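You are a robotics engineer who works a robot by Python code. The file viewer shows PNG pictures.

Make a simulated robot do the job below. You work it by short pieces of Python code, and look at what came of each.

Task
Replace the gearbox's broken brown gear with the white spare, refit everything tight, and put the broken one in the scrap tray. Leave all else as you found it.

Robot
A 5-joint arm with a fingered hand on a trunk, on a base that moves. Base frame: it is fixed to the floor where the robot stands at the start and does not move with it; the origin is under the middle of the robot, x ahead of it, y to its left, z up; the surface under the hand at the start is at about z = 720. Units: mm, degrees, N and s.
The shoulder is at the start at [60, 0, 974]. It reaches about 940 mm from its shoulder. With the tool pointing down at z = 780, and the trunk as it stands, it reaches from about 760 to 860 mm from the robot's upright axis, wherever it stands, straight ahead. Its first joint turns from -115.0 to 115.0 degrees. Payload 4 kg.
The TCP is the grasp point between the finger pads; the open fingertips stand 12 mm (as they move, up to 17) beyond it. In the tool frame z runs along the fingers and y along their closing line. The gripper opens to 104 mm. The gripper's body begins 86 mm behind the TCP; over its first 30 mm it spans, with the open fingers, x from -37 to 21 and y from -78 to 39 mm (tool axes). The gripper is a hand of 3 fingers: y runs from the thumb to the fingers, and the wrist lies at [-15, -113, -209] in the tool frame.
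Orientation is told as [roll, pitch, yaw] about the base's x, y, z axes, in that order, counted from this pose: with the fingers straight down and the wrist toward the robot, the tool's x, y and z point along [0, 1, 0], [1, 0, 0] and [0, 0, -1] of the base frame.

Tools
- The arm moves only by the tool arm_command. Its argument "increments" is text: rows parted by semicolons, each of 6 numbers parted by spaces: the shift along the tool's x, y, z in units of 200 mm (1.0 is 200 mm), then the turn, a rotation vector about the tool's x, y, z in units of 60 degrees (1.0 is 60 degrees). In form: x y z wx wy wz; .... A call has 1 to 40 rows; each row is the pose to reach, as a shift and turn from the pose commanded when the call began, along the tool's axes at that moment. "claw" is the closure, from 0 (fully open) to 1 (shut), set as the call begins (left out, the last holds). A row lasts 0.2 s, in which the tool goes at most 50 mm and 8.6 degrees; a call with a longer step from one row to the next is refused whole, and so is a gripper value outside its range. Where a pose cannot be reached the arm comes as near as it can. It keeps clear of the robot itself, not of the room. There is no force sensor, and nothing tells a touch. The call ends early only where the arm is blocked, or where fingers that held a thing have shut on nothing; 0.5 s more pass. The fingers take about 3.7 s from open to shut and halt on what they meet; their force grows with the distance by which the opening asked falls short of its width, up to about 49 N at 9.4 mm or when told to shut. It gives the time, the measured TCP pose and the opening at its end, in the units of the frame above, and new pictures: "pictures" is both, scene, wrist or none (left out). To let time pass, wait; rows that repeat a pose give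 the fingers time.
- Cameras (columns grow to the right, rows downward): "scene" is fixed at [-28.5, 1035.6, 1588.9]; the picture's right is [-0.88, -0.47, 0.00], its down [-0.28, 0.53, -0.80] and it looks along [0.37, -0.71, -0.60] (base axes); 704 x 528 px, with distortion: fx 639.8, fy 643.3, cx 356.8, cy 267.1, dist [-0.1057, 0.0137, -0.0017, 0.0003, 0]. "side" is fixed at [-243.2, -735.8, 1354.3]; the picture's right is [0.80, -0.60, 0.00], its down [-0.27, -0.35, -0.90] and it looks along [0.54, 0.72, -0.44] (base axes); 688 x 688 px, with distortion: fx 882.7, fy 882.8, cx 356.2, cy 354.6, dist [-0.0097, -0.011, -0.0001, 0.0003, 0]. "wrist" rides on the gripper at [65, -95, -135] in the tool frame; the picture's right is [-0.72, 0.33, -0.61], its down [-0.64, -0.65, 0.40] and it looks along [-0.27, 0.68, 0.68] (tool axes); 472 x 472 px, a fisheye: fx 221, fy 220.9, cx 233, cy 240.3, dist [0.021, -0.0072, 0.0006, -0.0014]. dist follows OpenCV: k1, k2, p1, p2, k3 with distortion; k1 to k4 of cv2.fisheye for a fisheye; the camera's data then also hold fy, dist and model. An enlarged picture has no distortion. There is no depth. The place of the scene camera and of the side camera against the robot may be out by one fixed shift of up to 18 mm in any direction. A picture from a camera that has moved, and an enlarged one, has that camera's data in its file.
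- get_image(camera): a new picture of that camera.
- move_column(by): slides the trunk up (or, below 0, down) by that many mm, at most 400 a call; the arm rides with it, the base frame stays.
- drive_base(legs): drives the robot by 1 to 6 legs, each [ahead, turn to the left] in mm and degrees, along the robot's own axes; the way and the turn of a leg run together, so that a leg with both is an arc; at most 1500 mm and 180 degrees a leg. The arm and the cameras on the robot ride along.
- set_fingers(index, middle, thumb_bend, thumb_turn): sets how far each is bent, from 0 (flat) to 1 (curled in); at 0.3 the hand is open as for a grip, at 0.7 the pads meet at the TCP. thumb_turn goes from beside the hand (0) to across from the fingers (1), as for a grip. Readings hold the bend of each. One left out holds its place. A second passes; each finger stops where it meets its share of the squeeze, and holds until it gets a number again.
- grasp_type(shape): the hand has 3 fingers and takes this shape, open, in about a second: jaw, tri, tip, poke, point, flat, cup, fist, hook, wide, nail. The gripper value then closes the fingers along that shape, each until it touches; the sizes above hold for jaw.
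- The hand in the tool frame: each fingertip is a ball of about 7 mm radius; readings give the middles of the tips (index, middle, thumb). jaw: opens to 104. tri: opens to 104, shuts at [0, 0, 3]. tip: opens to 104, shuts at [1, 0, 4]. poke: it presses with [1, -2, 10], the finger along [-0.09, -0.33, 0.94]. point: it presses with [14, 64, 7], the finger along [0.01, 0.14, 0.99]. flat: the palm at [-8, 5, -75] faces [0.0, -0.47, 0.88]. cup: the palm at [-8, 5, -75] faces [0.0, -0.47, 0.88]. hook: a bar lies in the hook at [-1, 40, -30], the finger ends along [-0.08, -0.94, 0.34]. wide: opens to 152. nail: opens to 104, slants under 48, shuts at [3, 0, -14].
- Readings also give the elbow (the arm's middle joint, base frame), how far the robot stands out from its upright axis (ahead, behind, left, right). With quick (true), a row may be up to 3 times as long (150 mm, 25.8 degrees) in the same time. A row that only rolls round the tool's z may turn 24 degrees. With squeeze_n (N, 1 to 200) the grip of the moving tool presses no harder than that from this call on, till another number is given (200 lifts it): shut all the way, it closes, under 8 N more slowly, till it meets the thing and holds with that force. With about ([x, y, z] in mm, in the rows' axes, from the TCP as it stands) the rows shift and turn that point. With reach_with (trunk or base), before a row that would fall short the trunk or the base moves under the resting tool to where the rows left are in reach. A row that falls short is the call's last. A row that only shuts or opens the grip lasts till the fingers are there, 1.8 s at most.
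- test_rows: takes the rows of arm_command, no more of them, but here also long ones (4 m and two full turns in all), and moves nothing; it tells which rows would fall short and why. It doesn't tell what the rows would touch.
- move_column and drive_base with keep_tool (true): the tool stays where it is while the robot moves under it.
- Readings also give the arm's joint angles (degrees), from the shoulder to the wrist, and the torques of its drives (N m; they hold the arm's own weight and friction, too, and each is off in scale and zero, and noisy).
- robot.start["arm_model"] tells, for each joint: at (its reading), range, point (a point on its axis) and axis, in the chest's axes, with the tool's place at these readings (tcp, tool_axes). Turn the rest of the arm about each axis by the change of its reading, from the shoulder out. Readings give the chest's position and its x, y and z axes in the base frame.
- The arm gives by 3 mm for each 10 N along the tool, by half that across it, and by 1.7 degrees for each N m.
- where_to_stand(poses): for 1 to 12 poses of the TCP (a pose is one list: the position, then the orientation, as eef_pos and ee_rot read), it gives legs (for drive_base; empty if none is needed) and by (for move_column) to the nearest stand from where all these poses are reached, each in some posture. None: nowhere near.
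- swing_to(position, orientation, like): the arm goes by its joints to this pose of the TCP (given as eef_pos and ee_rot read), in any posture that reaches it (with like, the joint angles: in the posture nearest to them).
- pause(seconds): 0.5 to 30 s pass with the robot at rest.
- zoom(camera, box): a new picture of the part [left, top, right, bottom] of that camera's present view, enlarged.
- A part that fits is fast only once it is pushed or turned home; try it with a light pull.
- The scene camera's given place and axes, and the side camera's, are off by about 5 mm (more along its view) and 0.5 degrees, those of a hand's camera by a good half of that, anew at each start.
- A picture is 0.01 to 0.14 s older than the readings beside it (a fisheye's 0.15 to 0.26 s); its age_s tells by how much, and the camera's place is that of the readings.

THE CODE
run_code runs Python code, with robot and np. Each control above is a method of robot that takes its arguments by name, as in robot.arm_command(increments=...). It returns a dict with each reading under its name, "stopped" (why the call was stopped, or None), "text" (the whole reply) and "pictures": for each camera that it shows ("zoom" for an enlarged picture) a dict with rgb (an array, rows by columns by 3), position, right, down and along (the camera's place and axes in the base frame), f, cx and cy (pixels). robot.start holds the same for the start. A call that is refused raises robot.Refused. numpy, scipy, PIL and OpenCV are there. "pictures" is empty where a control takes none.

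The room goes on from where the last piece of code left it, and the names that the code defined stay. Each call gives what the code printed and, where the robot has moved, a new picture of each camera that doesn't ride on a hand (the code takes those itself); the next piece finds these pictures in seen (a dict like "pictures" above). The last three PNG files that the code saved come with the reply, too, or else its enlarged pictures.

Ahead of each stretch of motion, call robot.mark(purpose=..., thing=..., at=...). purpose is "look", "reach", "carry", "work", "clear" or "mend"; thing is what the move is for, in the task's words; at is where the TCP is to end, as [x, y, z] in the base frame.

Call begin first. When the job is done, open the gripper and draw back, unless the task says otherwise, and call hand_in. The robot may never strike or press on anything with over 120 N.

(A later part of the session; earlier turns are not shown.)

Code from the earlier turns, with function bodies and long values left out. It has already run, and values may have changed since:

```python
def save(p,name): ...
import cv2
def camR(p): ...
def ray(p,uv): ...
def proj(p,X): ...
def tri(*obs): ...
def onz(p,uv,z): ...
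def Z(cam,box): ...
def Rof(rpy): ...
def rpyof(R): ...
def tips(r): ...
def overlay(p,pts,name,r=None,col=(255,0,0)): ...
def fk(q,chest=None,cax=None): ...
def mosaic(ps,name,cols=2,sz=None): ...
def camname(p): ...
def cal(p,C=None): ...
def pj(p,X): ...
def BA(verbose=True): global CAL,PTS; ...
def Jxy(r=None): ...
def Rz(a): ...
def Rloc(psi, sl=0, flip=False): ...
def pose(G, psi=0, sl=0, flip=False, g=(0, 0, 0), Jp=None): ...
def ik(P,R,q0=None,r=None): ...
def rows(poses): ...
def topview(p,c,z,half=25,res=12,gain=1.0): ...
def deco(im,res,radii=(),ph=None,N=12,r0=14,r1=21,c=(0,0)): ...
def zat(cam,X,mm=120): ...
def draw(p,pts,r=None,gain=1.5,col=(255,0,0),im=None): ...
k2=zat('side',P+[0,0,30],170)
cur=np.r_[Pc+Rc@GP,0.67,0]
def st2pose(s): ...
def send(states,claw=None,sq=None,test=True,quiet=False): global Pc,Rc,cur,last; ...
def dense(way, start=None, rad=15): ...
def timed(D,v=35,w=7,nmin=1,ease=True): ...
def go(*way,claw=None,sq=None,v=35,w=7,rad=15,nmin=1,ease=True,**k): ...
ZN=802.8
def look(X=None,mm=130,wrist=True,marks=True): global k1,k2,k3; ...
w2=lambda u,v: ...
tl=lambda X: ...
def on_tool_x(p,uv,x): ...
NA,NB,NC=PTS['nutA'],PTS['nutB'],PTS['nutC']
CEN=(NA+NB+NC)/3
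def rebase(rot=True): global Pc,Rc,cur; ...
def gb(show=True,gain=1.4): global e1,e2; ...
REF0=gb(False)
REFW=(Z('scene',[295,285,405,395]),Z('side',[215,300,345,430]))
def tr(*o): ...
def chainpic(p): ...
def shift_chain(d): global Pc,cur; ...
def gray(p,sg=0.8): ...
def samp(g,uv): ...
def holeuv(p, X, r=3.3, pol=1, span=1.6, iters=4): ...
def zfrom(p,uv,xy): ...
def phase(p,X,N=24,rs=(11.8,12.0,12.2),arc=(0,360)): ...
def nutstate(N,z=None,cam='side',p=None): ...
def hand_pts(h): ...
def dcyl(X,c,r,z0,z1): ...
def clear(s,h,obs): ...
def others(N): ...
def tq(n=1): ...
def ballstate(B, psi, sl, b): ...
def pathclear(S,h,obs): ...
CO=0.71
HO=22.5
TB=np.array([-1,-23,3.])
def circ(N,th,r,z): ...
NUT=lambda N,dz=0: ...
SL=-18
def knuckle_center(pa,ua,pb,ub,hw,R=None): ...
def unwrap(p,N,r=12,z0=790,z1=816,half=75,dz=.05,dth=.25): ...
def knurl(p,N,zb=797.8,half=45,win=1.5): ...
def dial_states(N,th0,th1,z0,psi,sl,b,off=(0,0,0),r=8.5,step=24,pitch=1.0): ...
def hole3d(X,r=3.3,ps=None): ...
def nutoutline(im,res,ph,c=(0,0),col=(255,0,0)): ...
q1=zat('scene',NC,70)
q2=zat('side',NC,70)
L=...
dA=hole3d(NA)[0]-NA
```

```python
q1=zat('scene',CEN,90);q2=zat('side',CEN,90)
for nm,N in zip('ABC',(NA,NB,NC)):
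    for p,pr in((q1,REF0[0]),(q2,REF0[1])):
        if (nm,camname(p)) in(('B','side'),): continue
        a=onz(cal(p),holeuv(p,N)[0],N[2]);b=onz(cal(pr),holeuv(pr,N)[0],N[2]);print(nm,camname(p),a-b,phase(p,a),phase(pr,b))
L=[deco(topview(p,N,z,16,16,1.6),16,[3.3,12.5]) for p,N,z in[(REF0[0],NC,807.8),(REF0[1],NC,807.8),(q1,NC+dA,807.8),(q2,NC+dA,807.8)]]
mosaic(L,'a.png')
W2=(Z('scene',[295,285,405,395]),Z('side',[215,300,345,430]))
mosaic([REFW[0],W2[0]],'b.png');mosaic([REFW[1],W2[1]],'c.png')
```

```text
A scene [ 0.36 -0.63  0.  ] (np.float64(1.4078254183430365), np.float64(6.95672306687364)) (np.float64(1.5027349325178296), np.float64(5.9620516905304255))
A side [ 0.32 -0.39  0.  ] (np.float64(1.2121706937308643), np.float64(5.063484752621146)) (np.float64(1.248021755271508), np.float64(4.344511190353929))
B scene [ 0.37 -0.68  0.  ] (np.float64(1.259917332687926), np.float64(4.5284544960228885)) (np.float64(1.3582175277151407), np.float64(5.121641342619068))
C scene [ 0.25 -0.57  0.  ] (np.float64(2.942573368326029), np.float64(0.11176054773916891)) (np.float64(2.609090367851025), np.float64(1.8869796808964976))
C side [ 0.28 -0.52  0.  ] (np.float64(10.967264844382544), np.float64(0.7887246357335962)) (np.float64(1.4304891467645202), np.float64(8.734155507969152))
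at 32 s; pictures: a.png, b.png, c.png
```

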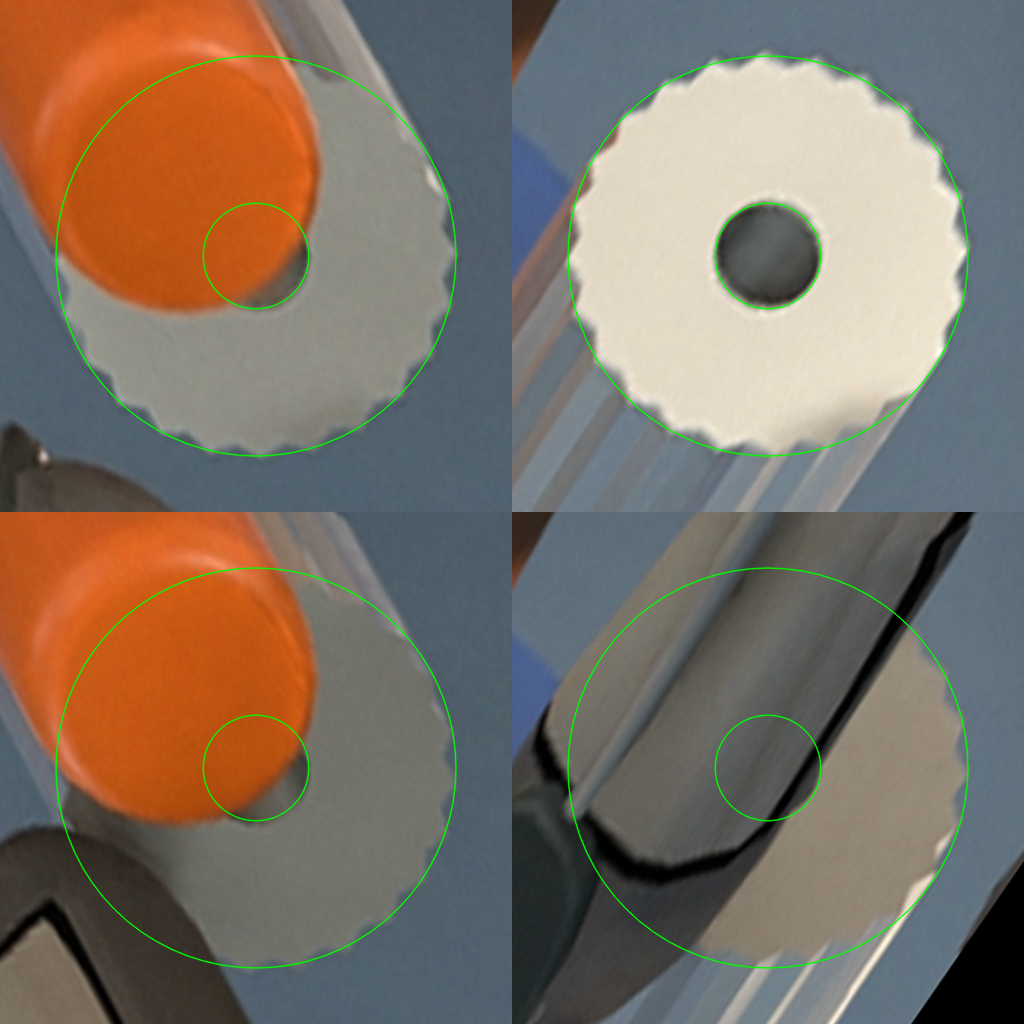

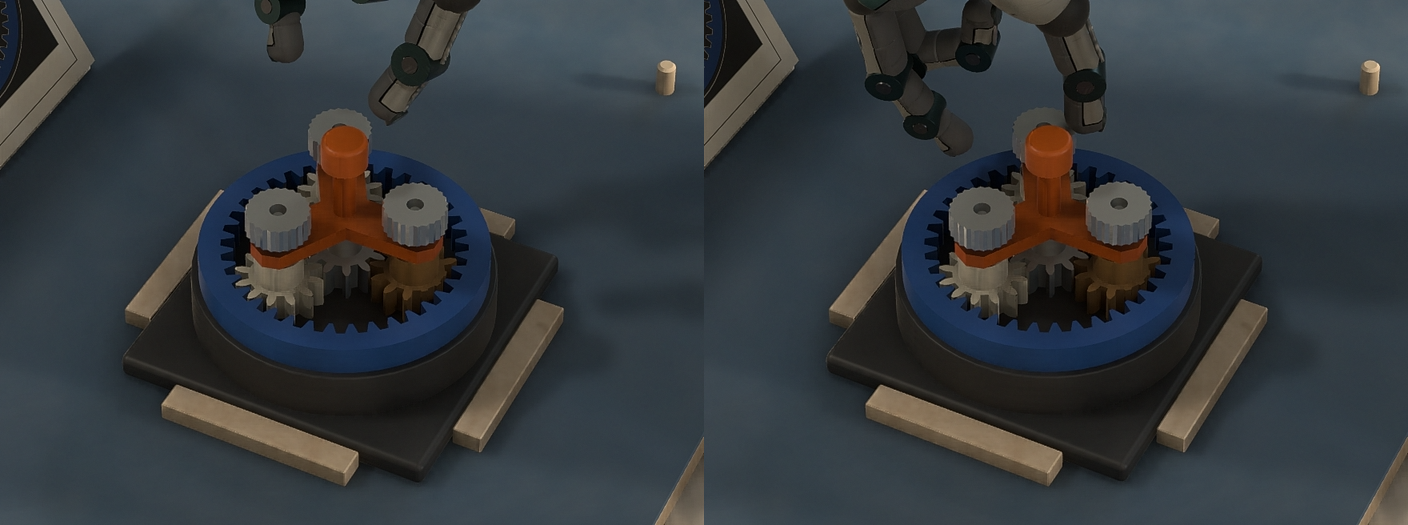

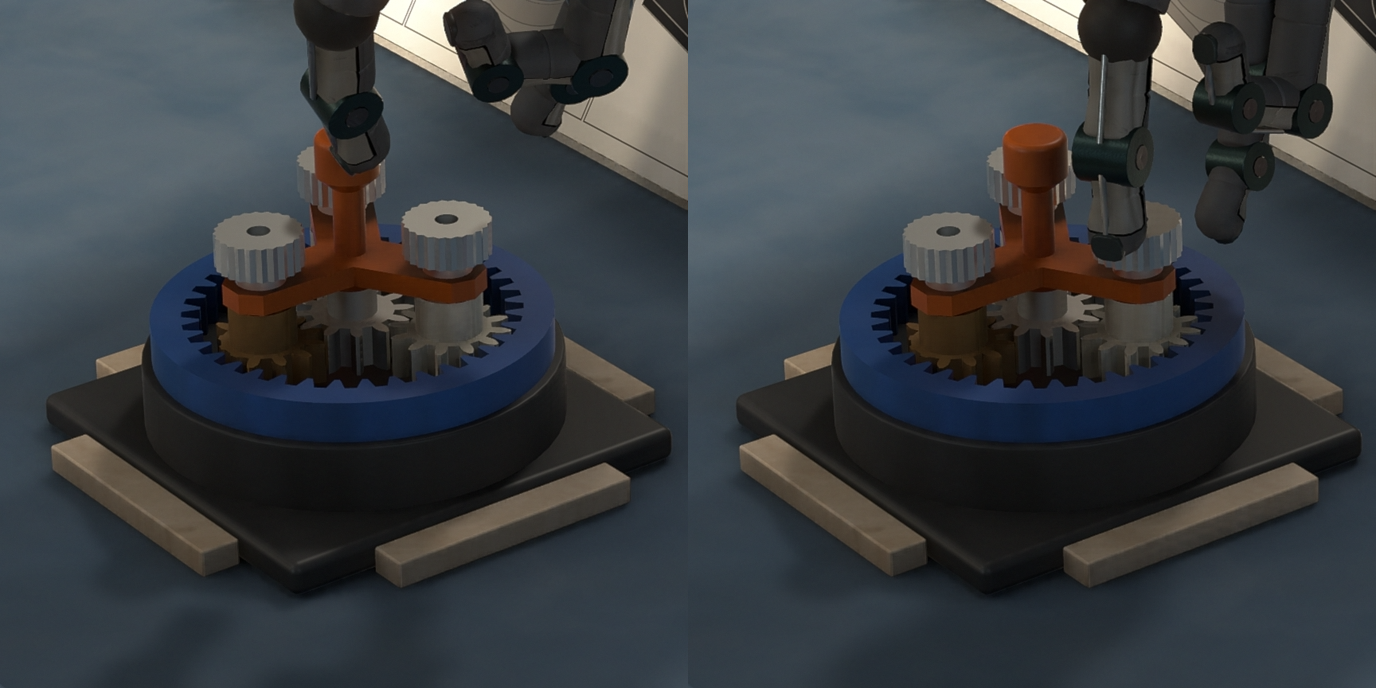

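```python
dG=np.array([.3,-.5,0])
NA0,NB0,NC0,CEN0=NA.copy(),NB.copy(),NC.copy(),CEN.copy()
def setgb(d):
    for a,b in((NA,NA0),(NB,NB0),(NC,NC0),(CEN,CEN0)): a[:]=b+d
setgb(dG)
S=timed(dense([cur+[0,0,9,0,0],[NC[0],NC[1],817,-25,-2],[NC[0],NC[1],ZN-.7,-42,0]],rad=6),16,7.5)
print(len(S),pathclear(S,HO,others(NC)),pathclear(S,HO,NUT(NC)))
robot.mark(purpose='mend',thing='gearbox nut',at=list(st2pose(S[-1])[0]))
send(S)
def sbox(N): return zat('side',N,70)
look([NC[0],NC[1],805],90);print(knurl(k2,NC,798.0))
```

```text
12 [15.5 14.5 12.1 10.3  8.8  7.5  6.2  5.2  5.4  6.2  5.3  5. ] [-0.1  2.9  3.3  3.5  4.3  4.8  4.6  3.5  2.7  2.7  2.7  2.7]
t 35.3 s [391.78 239.32 802.1  -42.     0.  ] eP [1.64 0.96 0.92] eR [-0.01 -0.21 -0.04] w 27.9 tips [0.7, 22.3, 4.1] [-0.1, -23.0, 3.2] tq [0.32, -19.33, -5.23, -1.1, 0.34] None
(797.68, 0.3, 3.2)
at 35 s; pictures: scene, side, a.png, b.png, c.png
```

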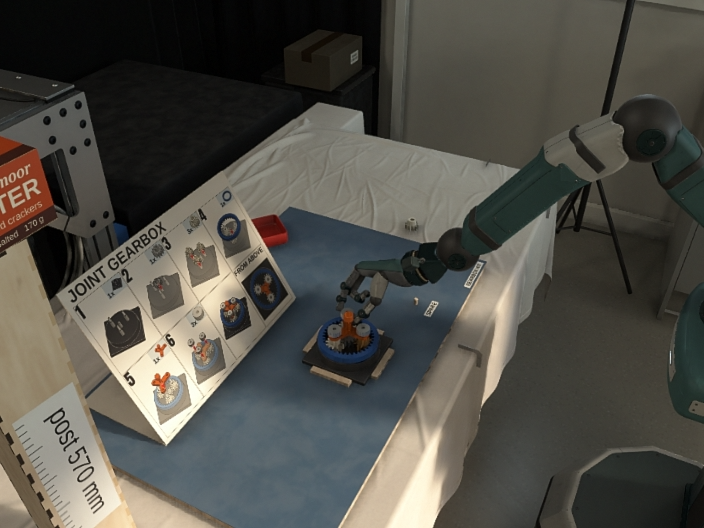

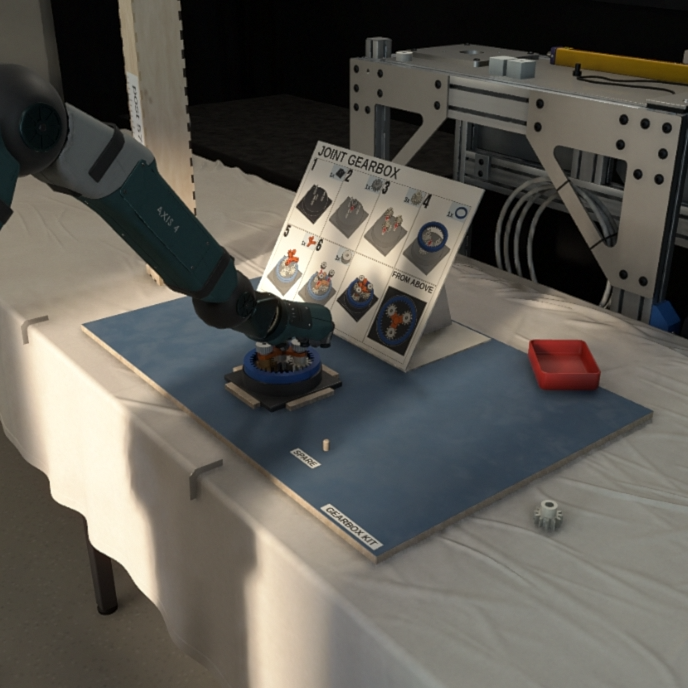

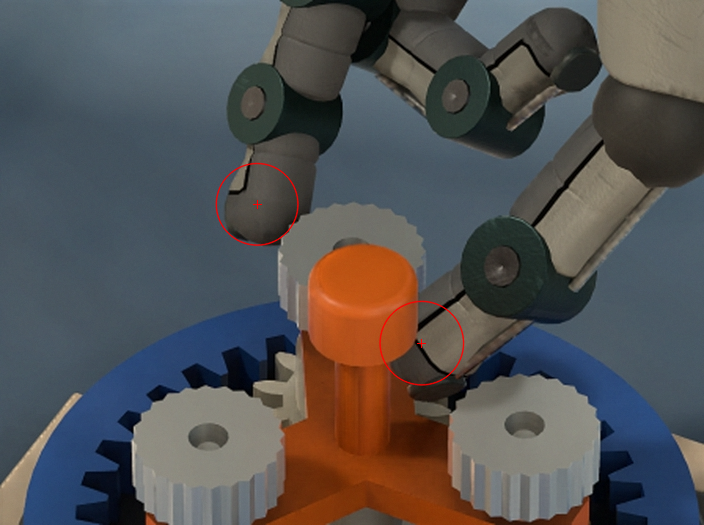

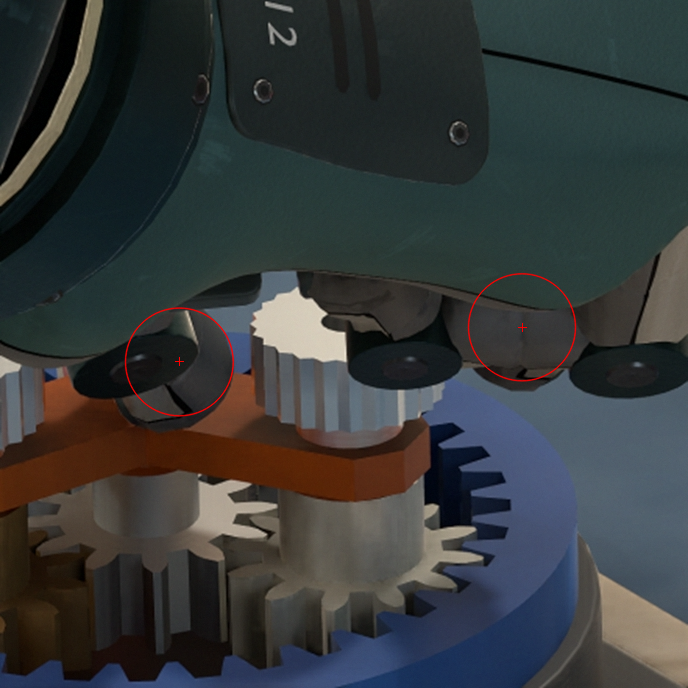

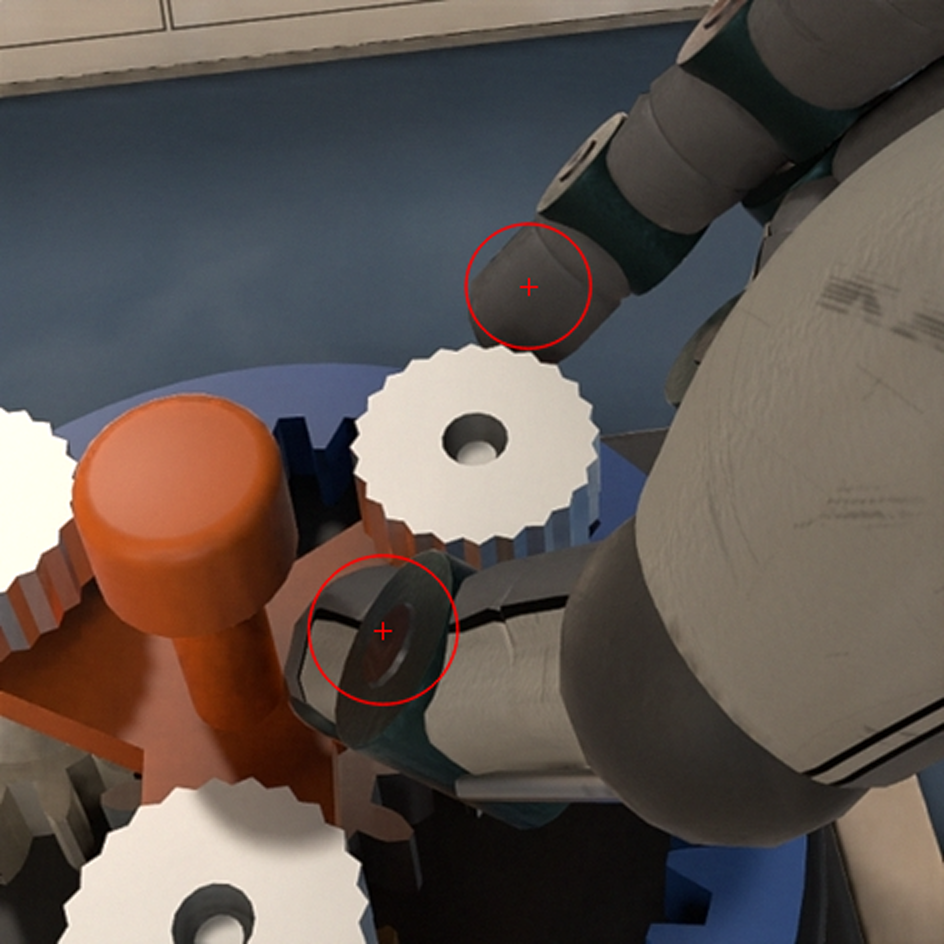

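```python
def turn_states(N,z0,z1,p0,p1,sl=0,w=8.2):
    s0=np.r_[N[0],N[1],z0,p0,sl];s1=np.r_[N[0],N[1],z1,p1,sl]
    return list(timed(np.linspace(s0,s1,60),30,w))
def stroke(N,z1,p1,sq=20):
    s=cur.copy();send([s]+turn_states(N,s[2],z1,s[3],p1,s[4]),claw=1,sq=sq)
def back(N,z1,p1,claw=CO):
    s=cur.copy();send([s]+turn_states(N,s[2],z1,s[3],p1,s[4]),claw=claw)
robot.mark(purpose='work',thing='gearbox nut',at=[391.8,239.3,806])
stroke(NC,ZN+.8,30,sq=25)
nutstate(NC,808);nutstate(NA);look([NC[0],NC[1],805],90)
```

```text
t 39.6 s [391.78 239.32 803.6   30.     0.  ] eP [-0.82 -0.6   0.61] eR [-0.12 -0.31  0.22] w 17.3 tips [1.1, 14.9, 4.6] [1.1, -17.7, 3.0] tq [-1.71, -20.36, -6.71, -1.13, 0.38] None
side z 808.01 lat 0.02 r 3.25 err 0.04 phase 2.5 (3.7)
side z 807.80 lat -0.00 r 3.32 err 0.02 phase 9.3 (1.3)
at 40 s; pictures: scene, side, a.png, b.png, c.png
```

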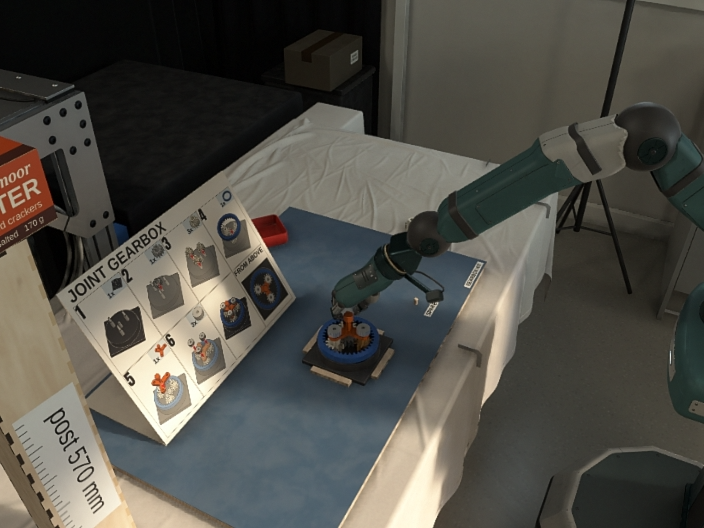

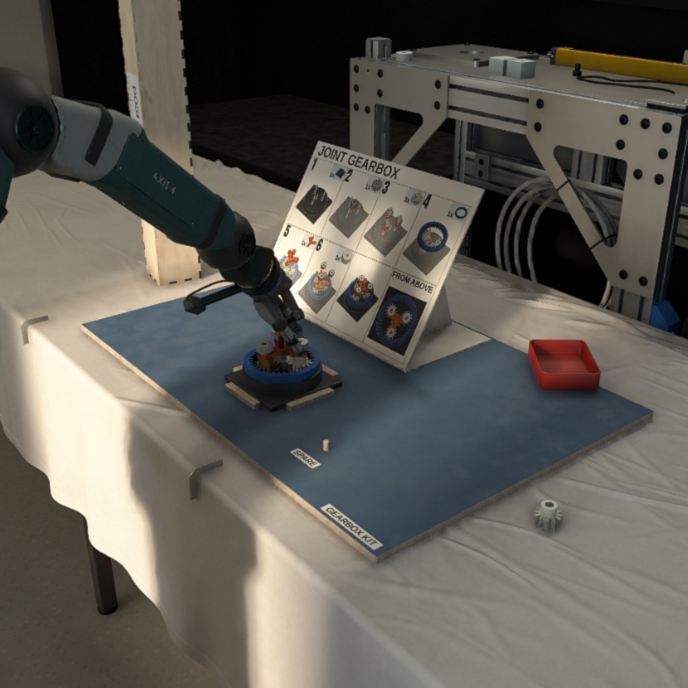

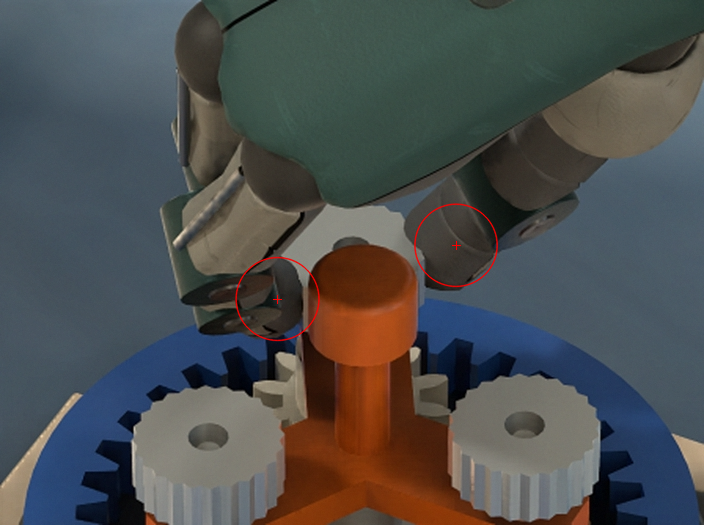

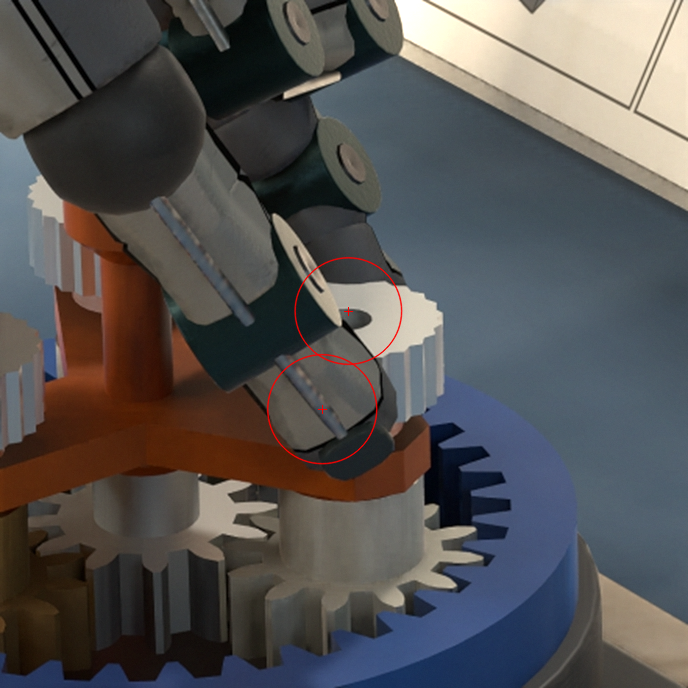

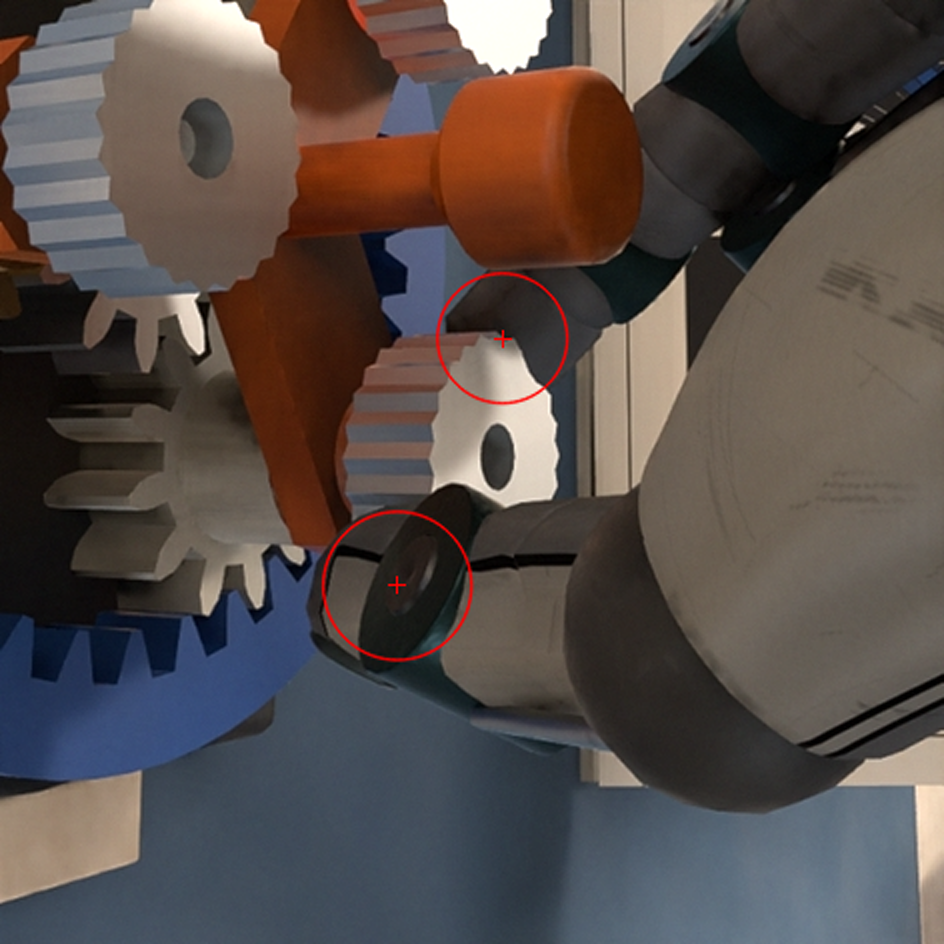

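```python
zt=808.01
def unscrew(N,zt,p0,p1,n,gauge,sq=20):
    for i in range(n):
        dz=zt-807.8
        back(N,ZN+dz-.7,p0);stroke(N,ZN+dz+1.0,p1,sq)
        z=gauge(N,zt+.4);d=z-zt;zt=z;print('stroke',i,'top %.2f rise %.2f'%(z,d))
        if abs(d-(p1-p0)/350)>.2: break
    return zt
gC=lambda N,z:nutstate(N,z)[0]
zt=unscrew(NC,zt,-42,30,5,gC)
look([NC[0],NC[1],805],90)
```

```text
t 43.7 s [391.78 239.32 802.31 -42.     0.  ] eP [ 0.54 -0.34 -0.29] eR [-0.29 -0.09  0.06] w 30.2 tips [-0.3, 21.7, 4.4] [0.2, -23.6, 2.4] tq [0.49, -18.91, -5.31, -1.04, 0.31] None
t 48.0 s [391.78 239.32 804.01  30.     0.  ] eP [ 0.18  0.1  -0.9 ] eR [ 0.21 -0.06 -0.18] w 20.0 tips [0.2, 16.2, 3.8] [0.8, -17.5, 1.3] tq [-0.16, -21.39, -6.74, -1.29, 0.32] None
side z 808.18 lat 0.06 r 3.22 err 0.04 phase 4.8 (4.1)
stroke 0 top 808.18 rise 0.17
t 52.3 s [391.78 239.32 802.48 -42.     0.  ] eP [-0.36 -0.54  0.34] eR [-0.1  -0.17  0.06] w 31.5 tips [-0.2, 21.4, 4.2] [-0.1, -23.2, 2.3] tq [-0.11, -19.83, -5.31, -0.94, 0.27] None
t 56.6 s [391.78 239.32 804.18  30.     0.  ] eP [-0.72 -0.1  -0.57] eR [-0.13 -0.17  0.12] w 21.3 tips [1.4, 15.7, 3.3] [3.1, -16.5, 2.0] tq [2.73, -21.16, -6.49, -1.32, 0.01] None
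side z 808.37 lat -0.02 r 3.29 err 0.02 phase 1.0 (4.7)
stroke 1 top 808.37 rise 0.18
t 60.6 s [391.78 239.32 802.67 -42.     0.  ] eP [0.24 0.06 1.15] eR [ 0.08 -0.26 -0.14] w 32.4 tips [0.4, 21.8, 3.5] [0.0, -23.2, 2.4] tq [0.39, -19.11, -5.28, -1.07, 0.25] None
t 65.3 s [391.78 239.32 804.37  30.     0.  ] eP [ 0.38  1.2  -0.05] eR [-0.24  0.18  0.22] w 20.1 tips [-0.4, 15.0, 3.2] [-0.3, -17.3, 2.2] tq [-0.3, -21.24, -6.74, -1.04, 0.37] None
side z 808.58 lat 0.08 r 3.21 err 0.04 phase 2.3 (4.1)
stroke 2 top 808.58 rise 0.22
t 70.0 s [391.78 239.32 802.88 -42.     0.  ] eP [-0.76 -1.04  0.23] eR [-0.28 -0.31  0.26] w 31.8 tips [0.1, 21.5, 3.7] [0.4, -23.2, 3.2] tq [-0.13, -19.59, -5.25, -0.95, 0.25] None
t 74.2 s [391.78 239.32 804.58  30.     0.  ] eP [ 0.98 -0.3   0.83] eR [-0.27 -0.18  0.12] w 21.1 tips [-0.3, 14.9, 2.4] [1.0, -17.2, 2.2] tq [-1.04, -20.31, -5.9, -0.61, 0.31] None
side z 808.76 lat 0.05 r 3.23 err 0.04 phase 5.2 (4.1)
stroke 3 top 808.76 rise 0.18
t 78.2 s [391.78 239.32 803.06 -42.     0.  ] eP [ 1.54 -0.24 -0.15] eR [-0.01 -0.44  0.06] w 34.0 tips [0.1, 22.7, 4.0] [0.8, -22.9, 3.2] tq [0.11, -19.5, -5.45, -1.1, 0.26] None
t 82.8 s [391.78 239.32 804.76  30.     0.  ] eP [-0.62 -0.3  -0.65] eR [-0.09  0.05 -0.08] w 20.9 tips [-0.1, 15.4, 4.0] [0.4, -17.5, 3.6] tq [-0.52, -20.42, -5.41, -0.83, 0.35] None
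side z 808.91 lat 0.03 r 3.25 err 0.04 phase 5.7 (4.1)
stroke 4 top 808.91 rise 0.15
at 83 s; pictures: scene, side, a.png, b.png, c.png
```

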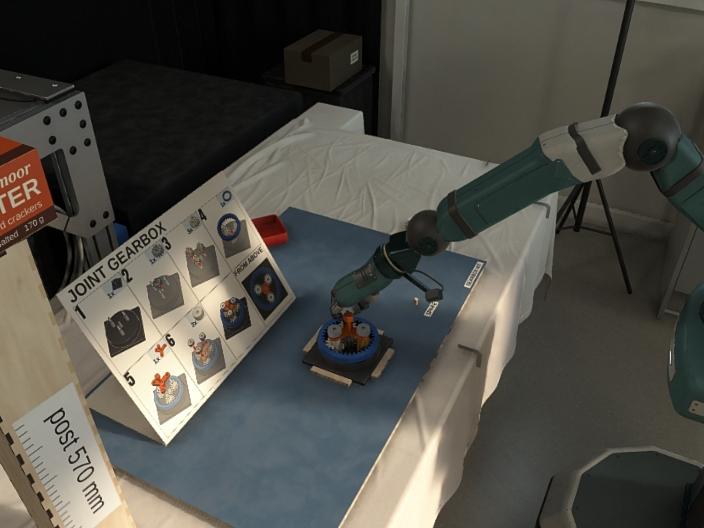

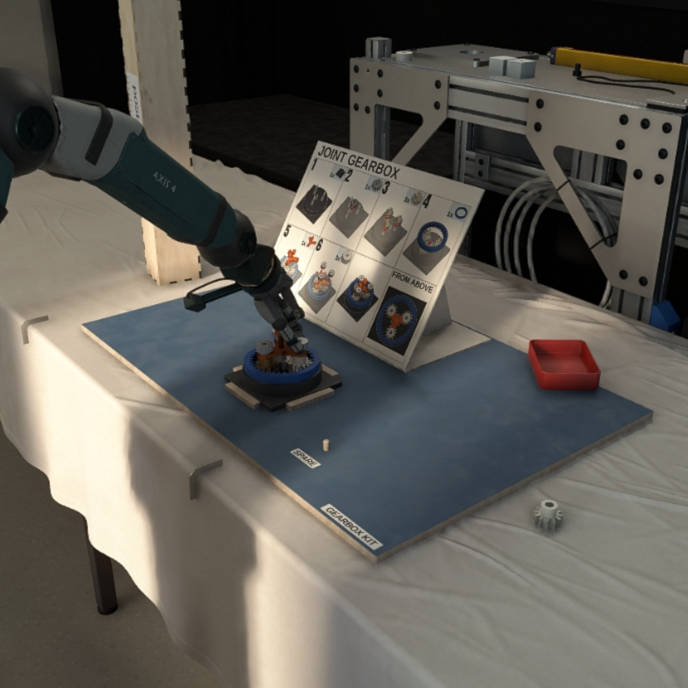

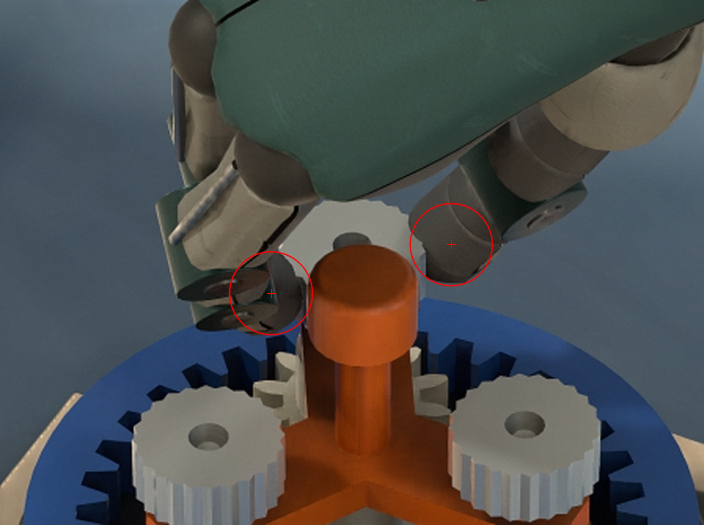

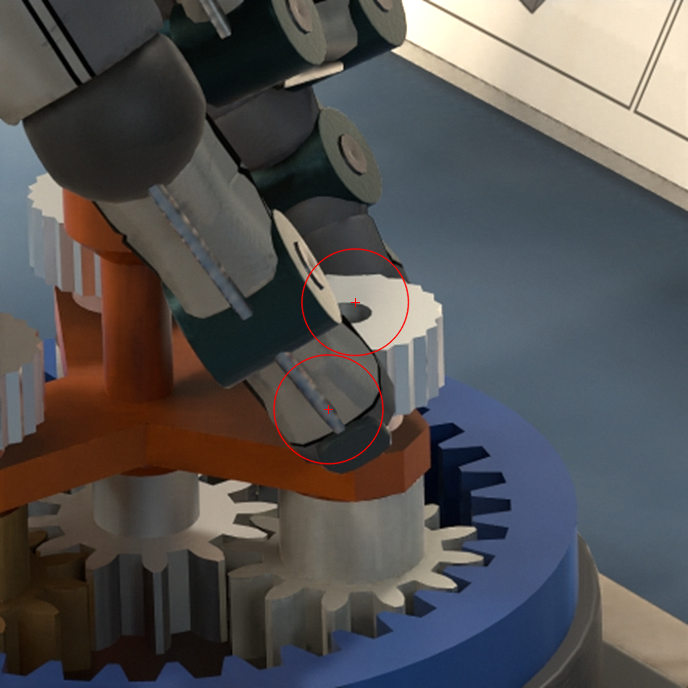

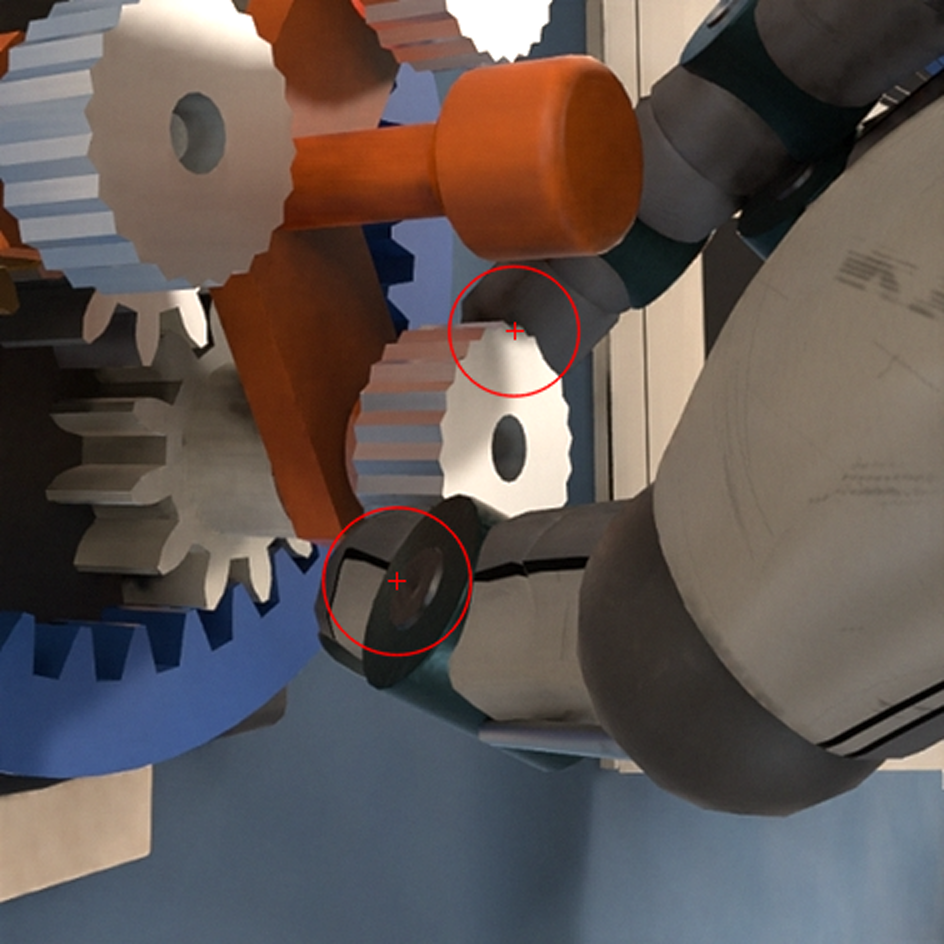

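```python
IB=np.array([.2,21.7,3.9]);TB=np.array([-.3,-23.1,2.9])
RI,RT=18.5,19.8
def arc(N,z,b,rho,t0,t1,psi,sl=0,step=20):
    n=max(1,int(np.ceil(abs(t1-t0)/step)))
    return [ballstate(circ(N,t,rho,z),psi,sl,b) for t in np.linspace(t0,t1,n+1)]
def link(a,b,v=12,via=()):
    W=[np.array(a)]+[np.array(x) for x in via]+[np.array(b)];out=[]
    for p,q in zip(W[:-1],W[1:]):
        n=max(1,int(np.ceil(np.linalg.norm((q-p)[:3])/v)));out+=list(np.linspace(p,q,n+1)[1:])
    return out[:-1]
def loopC(z,e=1.5,sgn=1):
    a=arc(NC,z,IB,RI-e,-50,68,8);b=arc(NC,z+1,TB,RT-e,172,284,8)
    mid=(b[-1]+a[0])/2+[2,-4,0,0,0]
    L=a+link(a[-1],b[0])+b+link(b[-1],mid)+[mid]
    pre=link(mid,a[0])
    L=[mid]+pre+L
    return L[1:] if sgn>0 else L[::-1][1:]
L=loopC(ZN+.8);print(len(L));print(pathclear(L,HO,others(NC)));print(pathclear(L,HO,NUT(NC,1.1)))
```

```text
18
[34.7 28.1 28.5 27.1 24.5 20.2 14.9 10.7 10.4  6.9 12.2 16.9 21.  24.3 26.6 27.9 31.4 36.5]
[ 4.6 -1.7 -1.6 -1.6 -1.5 -1.5 -1.5 -1.6  4.9 -2.5 -2.3 -2.1 -1.8 -1.6 -1.4 -1.3  3.9 11.2]
at 83 s; pictures: none, as the robot has not moved
```

```python
def loopC(z,e=1.5,sgn=1):
    a=arc(NC,z,IB,RI-e,-50,68,8);b=arc(NC,z+1,TB,RT-e,172,284,8)
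    mid=(b[-1]+a[0])/2+[2,-4,0,0,0];c=np.r_[NC[0],NC[1],z,8,0];c[:2]=(a[-1]+b[0])[:2]/2
    L=[c]+link(c,b[0],6)+b+link(b[-1],a[0],10,[mid])+a+link(a[-1],c,6)+[c]
    return L[1:] if sgn>0 else L[::-1][1:]
L=loopC(ZN+.8);s=cur.copy()
pre=list(timed(np.linspace(s,L[-1],30),20,8,ease=False))
print(pathclear(pre+L,HO,NUT(NC,1.1)))
send([s]+pre+L,claw=CO)
nutstate(NC,809.5);print(hole3d(NA)[0]-NA);look([NC[0],NC[1],805],90);print(knurl(k2,NC,799.3))
```

```text
[ 2.1  2.2  3.1  4.9  1.1 -2.5 -2.3 -2.1 -1.8 -1.6 -1.4 -1.3  3.9 11.2  4.6 -1.7 -1.6 -1.6 -1.5 -1.5 -1.5 -1.6  2.   4.9]
t 88.8 s [386.65 248.57 803.6    8.     0.  ] eP [ 0.7  -1.51  1.46] eR [ 0.07  0.04 -0.19] w 28.3 tips [-0.4, 21.6, 3.1] [0.4, -23.1, 3.5] tq [0.12, -21.53, -5.81, -0.88, 0.38] None
side z 808.90 lat -0.03 r 3.34 err 0.02 phase 5.8 (3.5)
[-0.02 -0.02 -0.01]
(798.81, 8.6, 5.4)
at 89 s; pictures: scene, side, a.png, b.png, c.png
```

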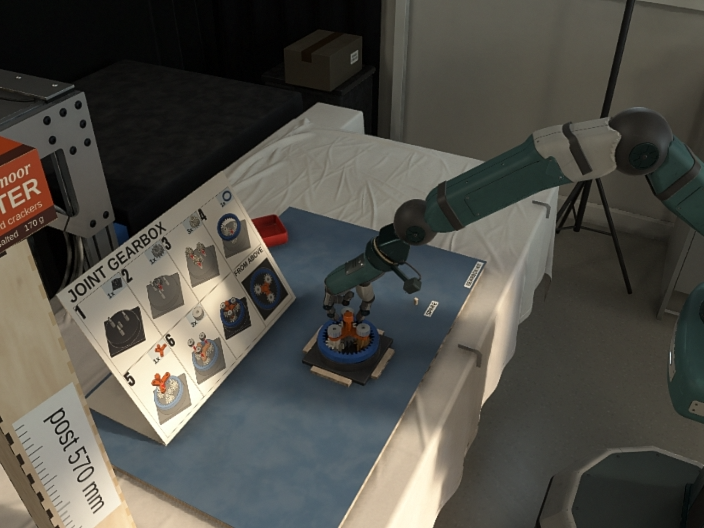

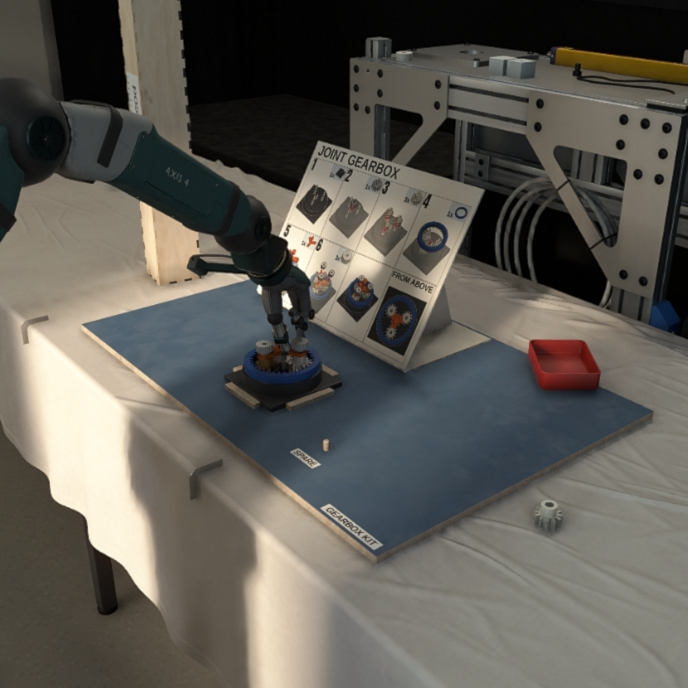

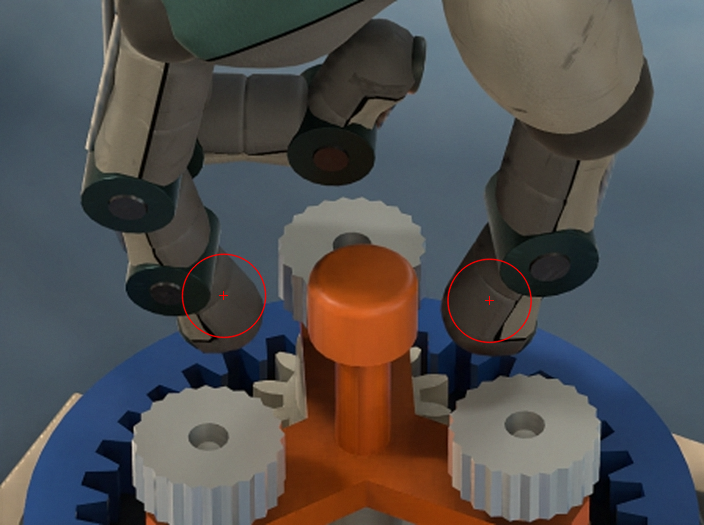

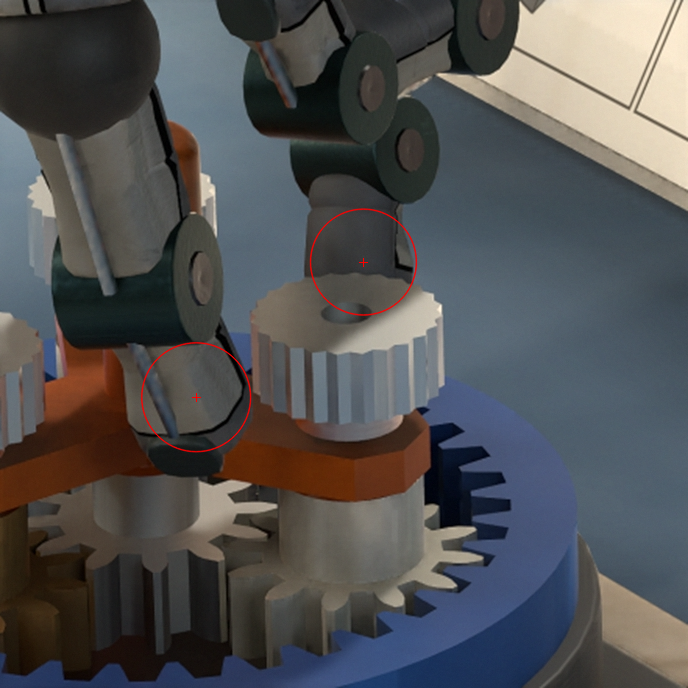

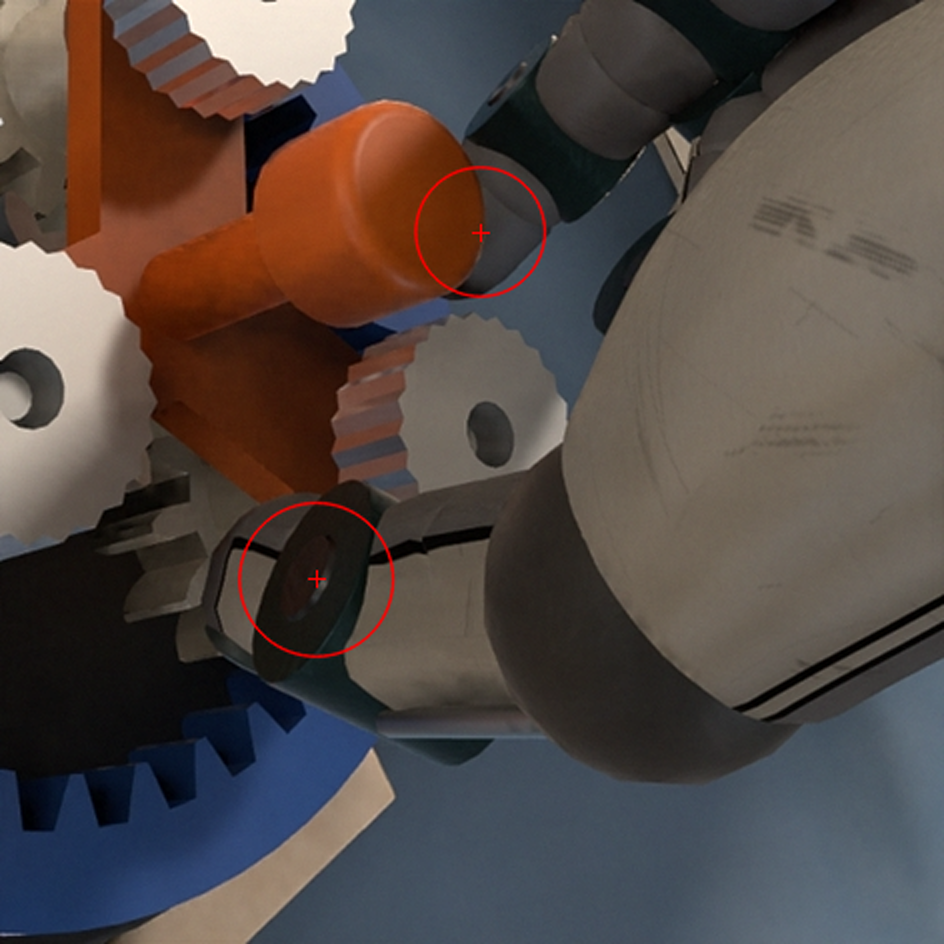

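```python
L=loopC(ZN+.5,e=3.7)
send(L)
nutstate(NC,809.3);print(hole3d(NA)[0]-NA);look([NC[0],NC[1],805],90);print(knurl(k2,NC,799.3))
```

```text
t 93.2 s [387.32 247.4  803.3    8.     0.  ] eP [ 0.82 -0.64  1.46] eR [ 0.07  0.04 -0.08] w 27.3 tips [0.8, 20.0, 4.1] [0.4, -23.1, 3.5] tq [0.19, -21.65, -6.08, -0.83, 0.35] None
side z 808.91 lat -0.06 r 3.32 err 0.04 phase 9.4 (2.8)
[-0.02 -0.01 -0.01]
(798.81, 12.3, 5.0)
at 93 s; pictures: scene, side, a.png, b.png, c.png
```

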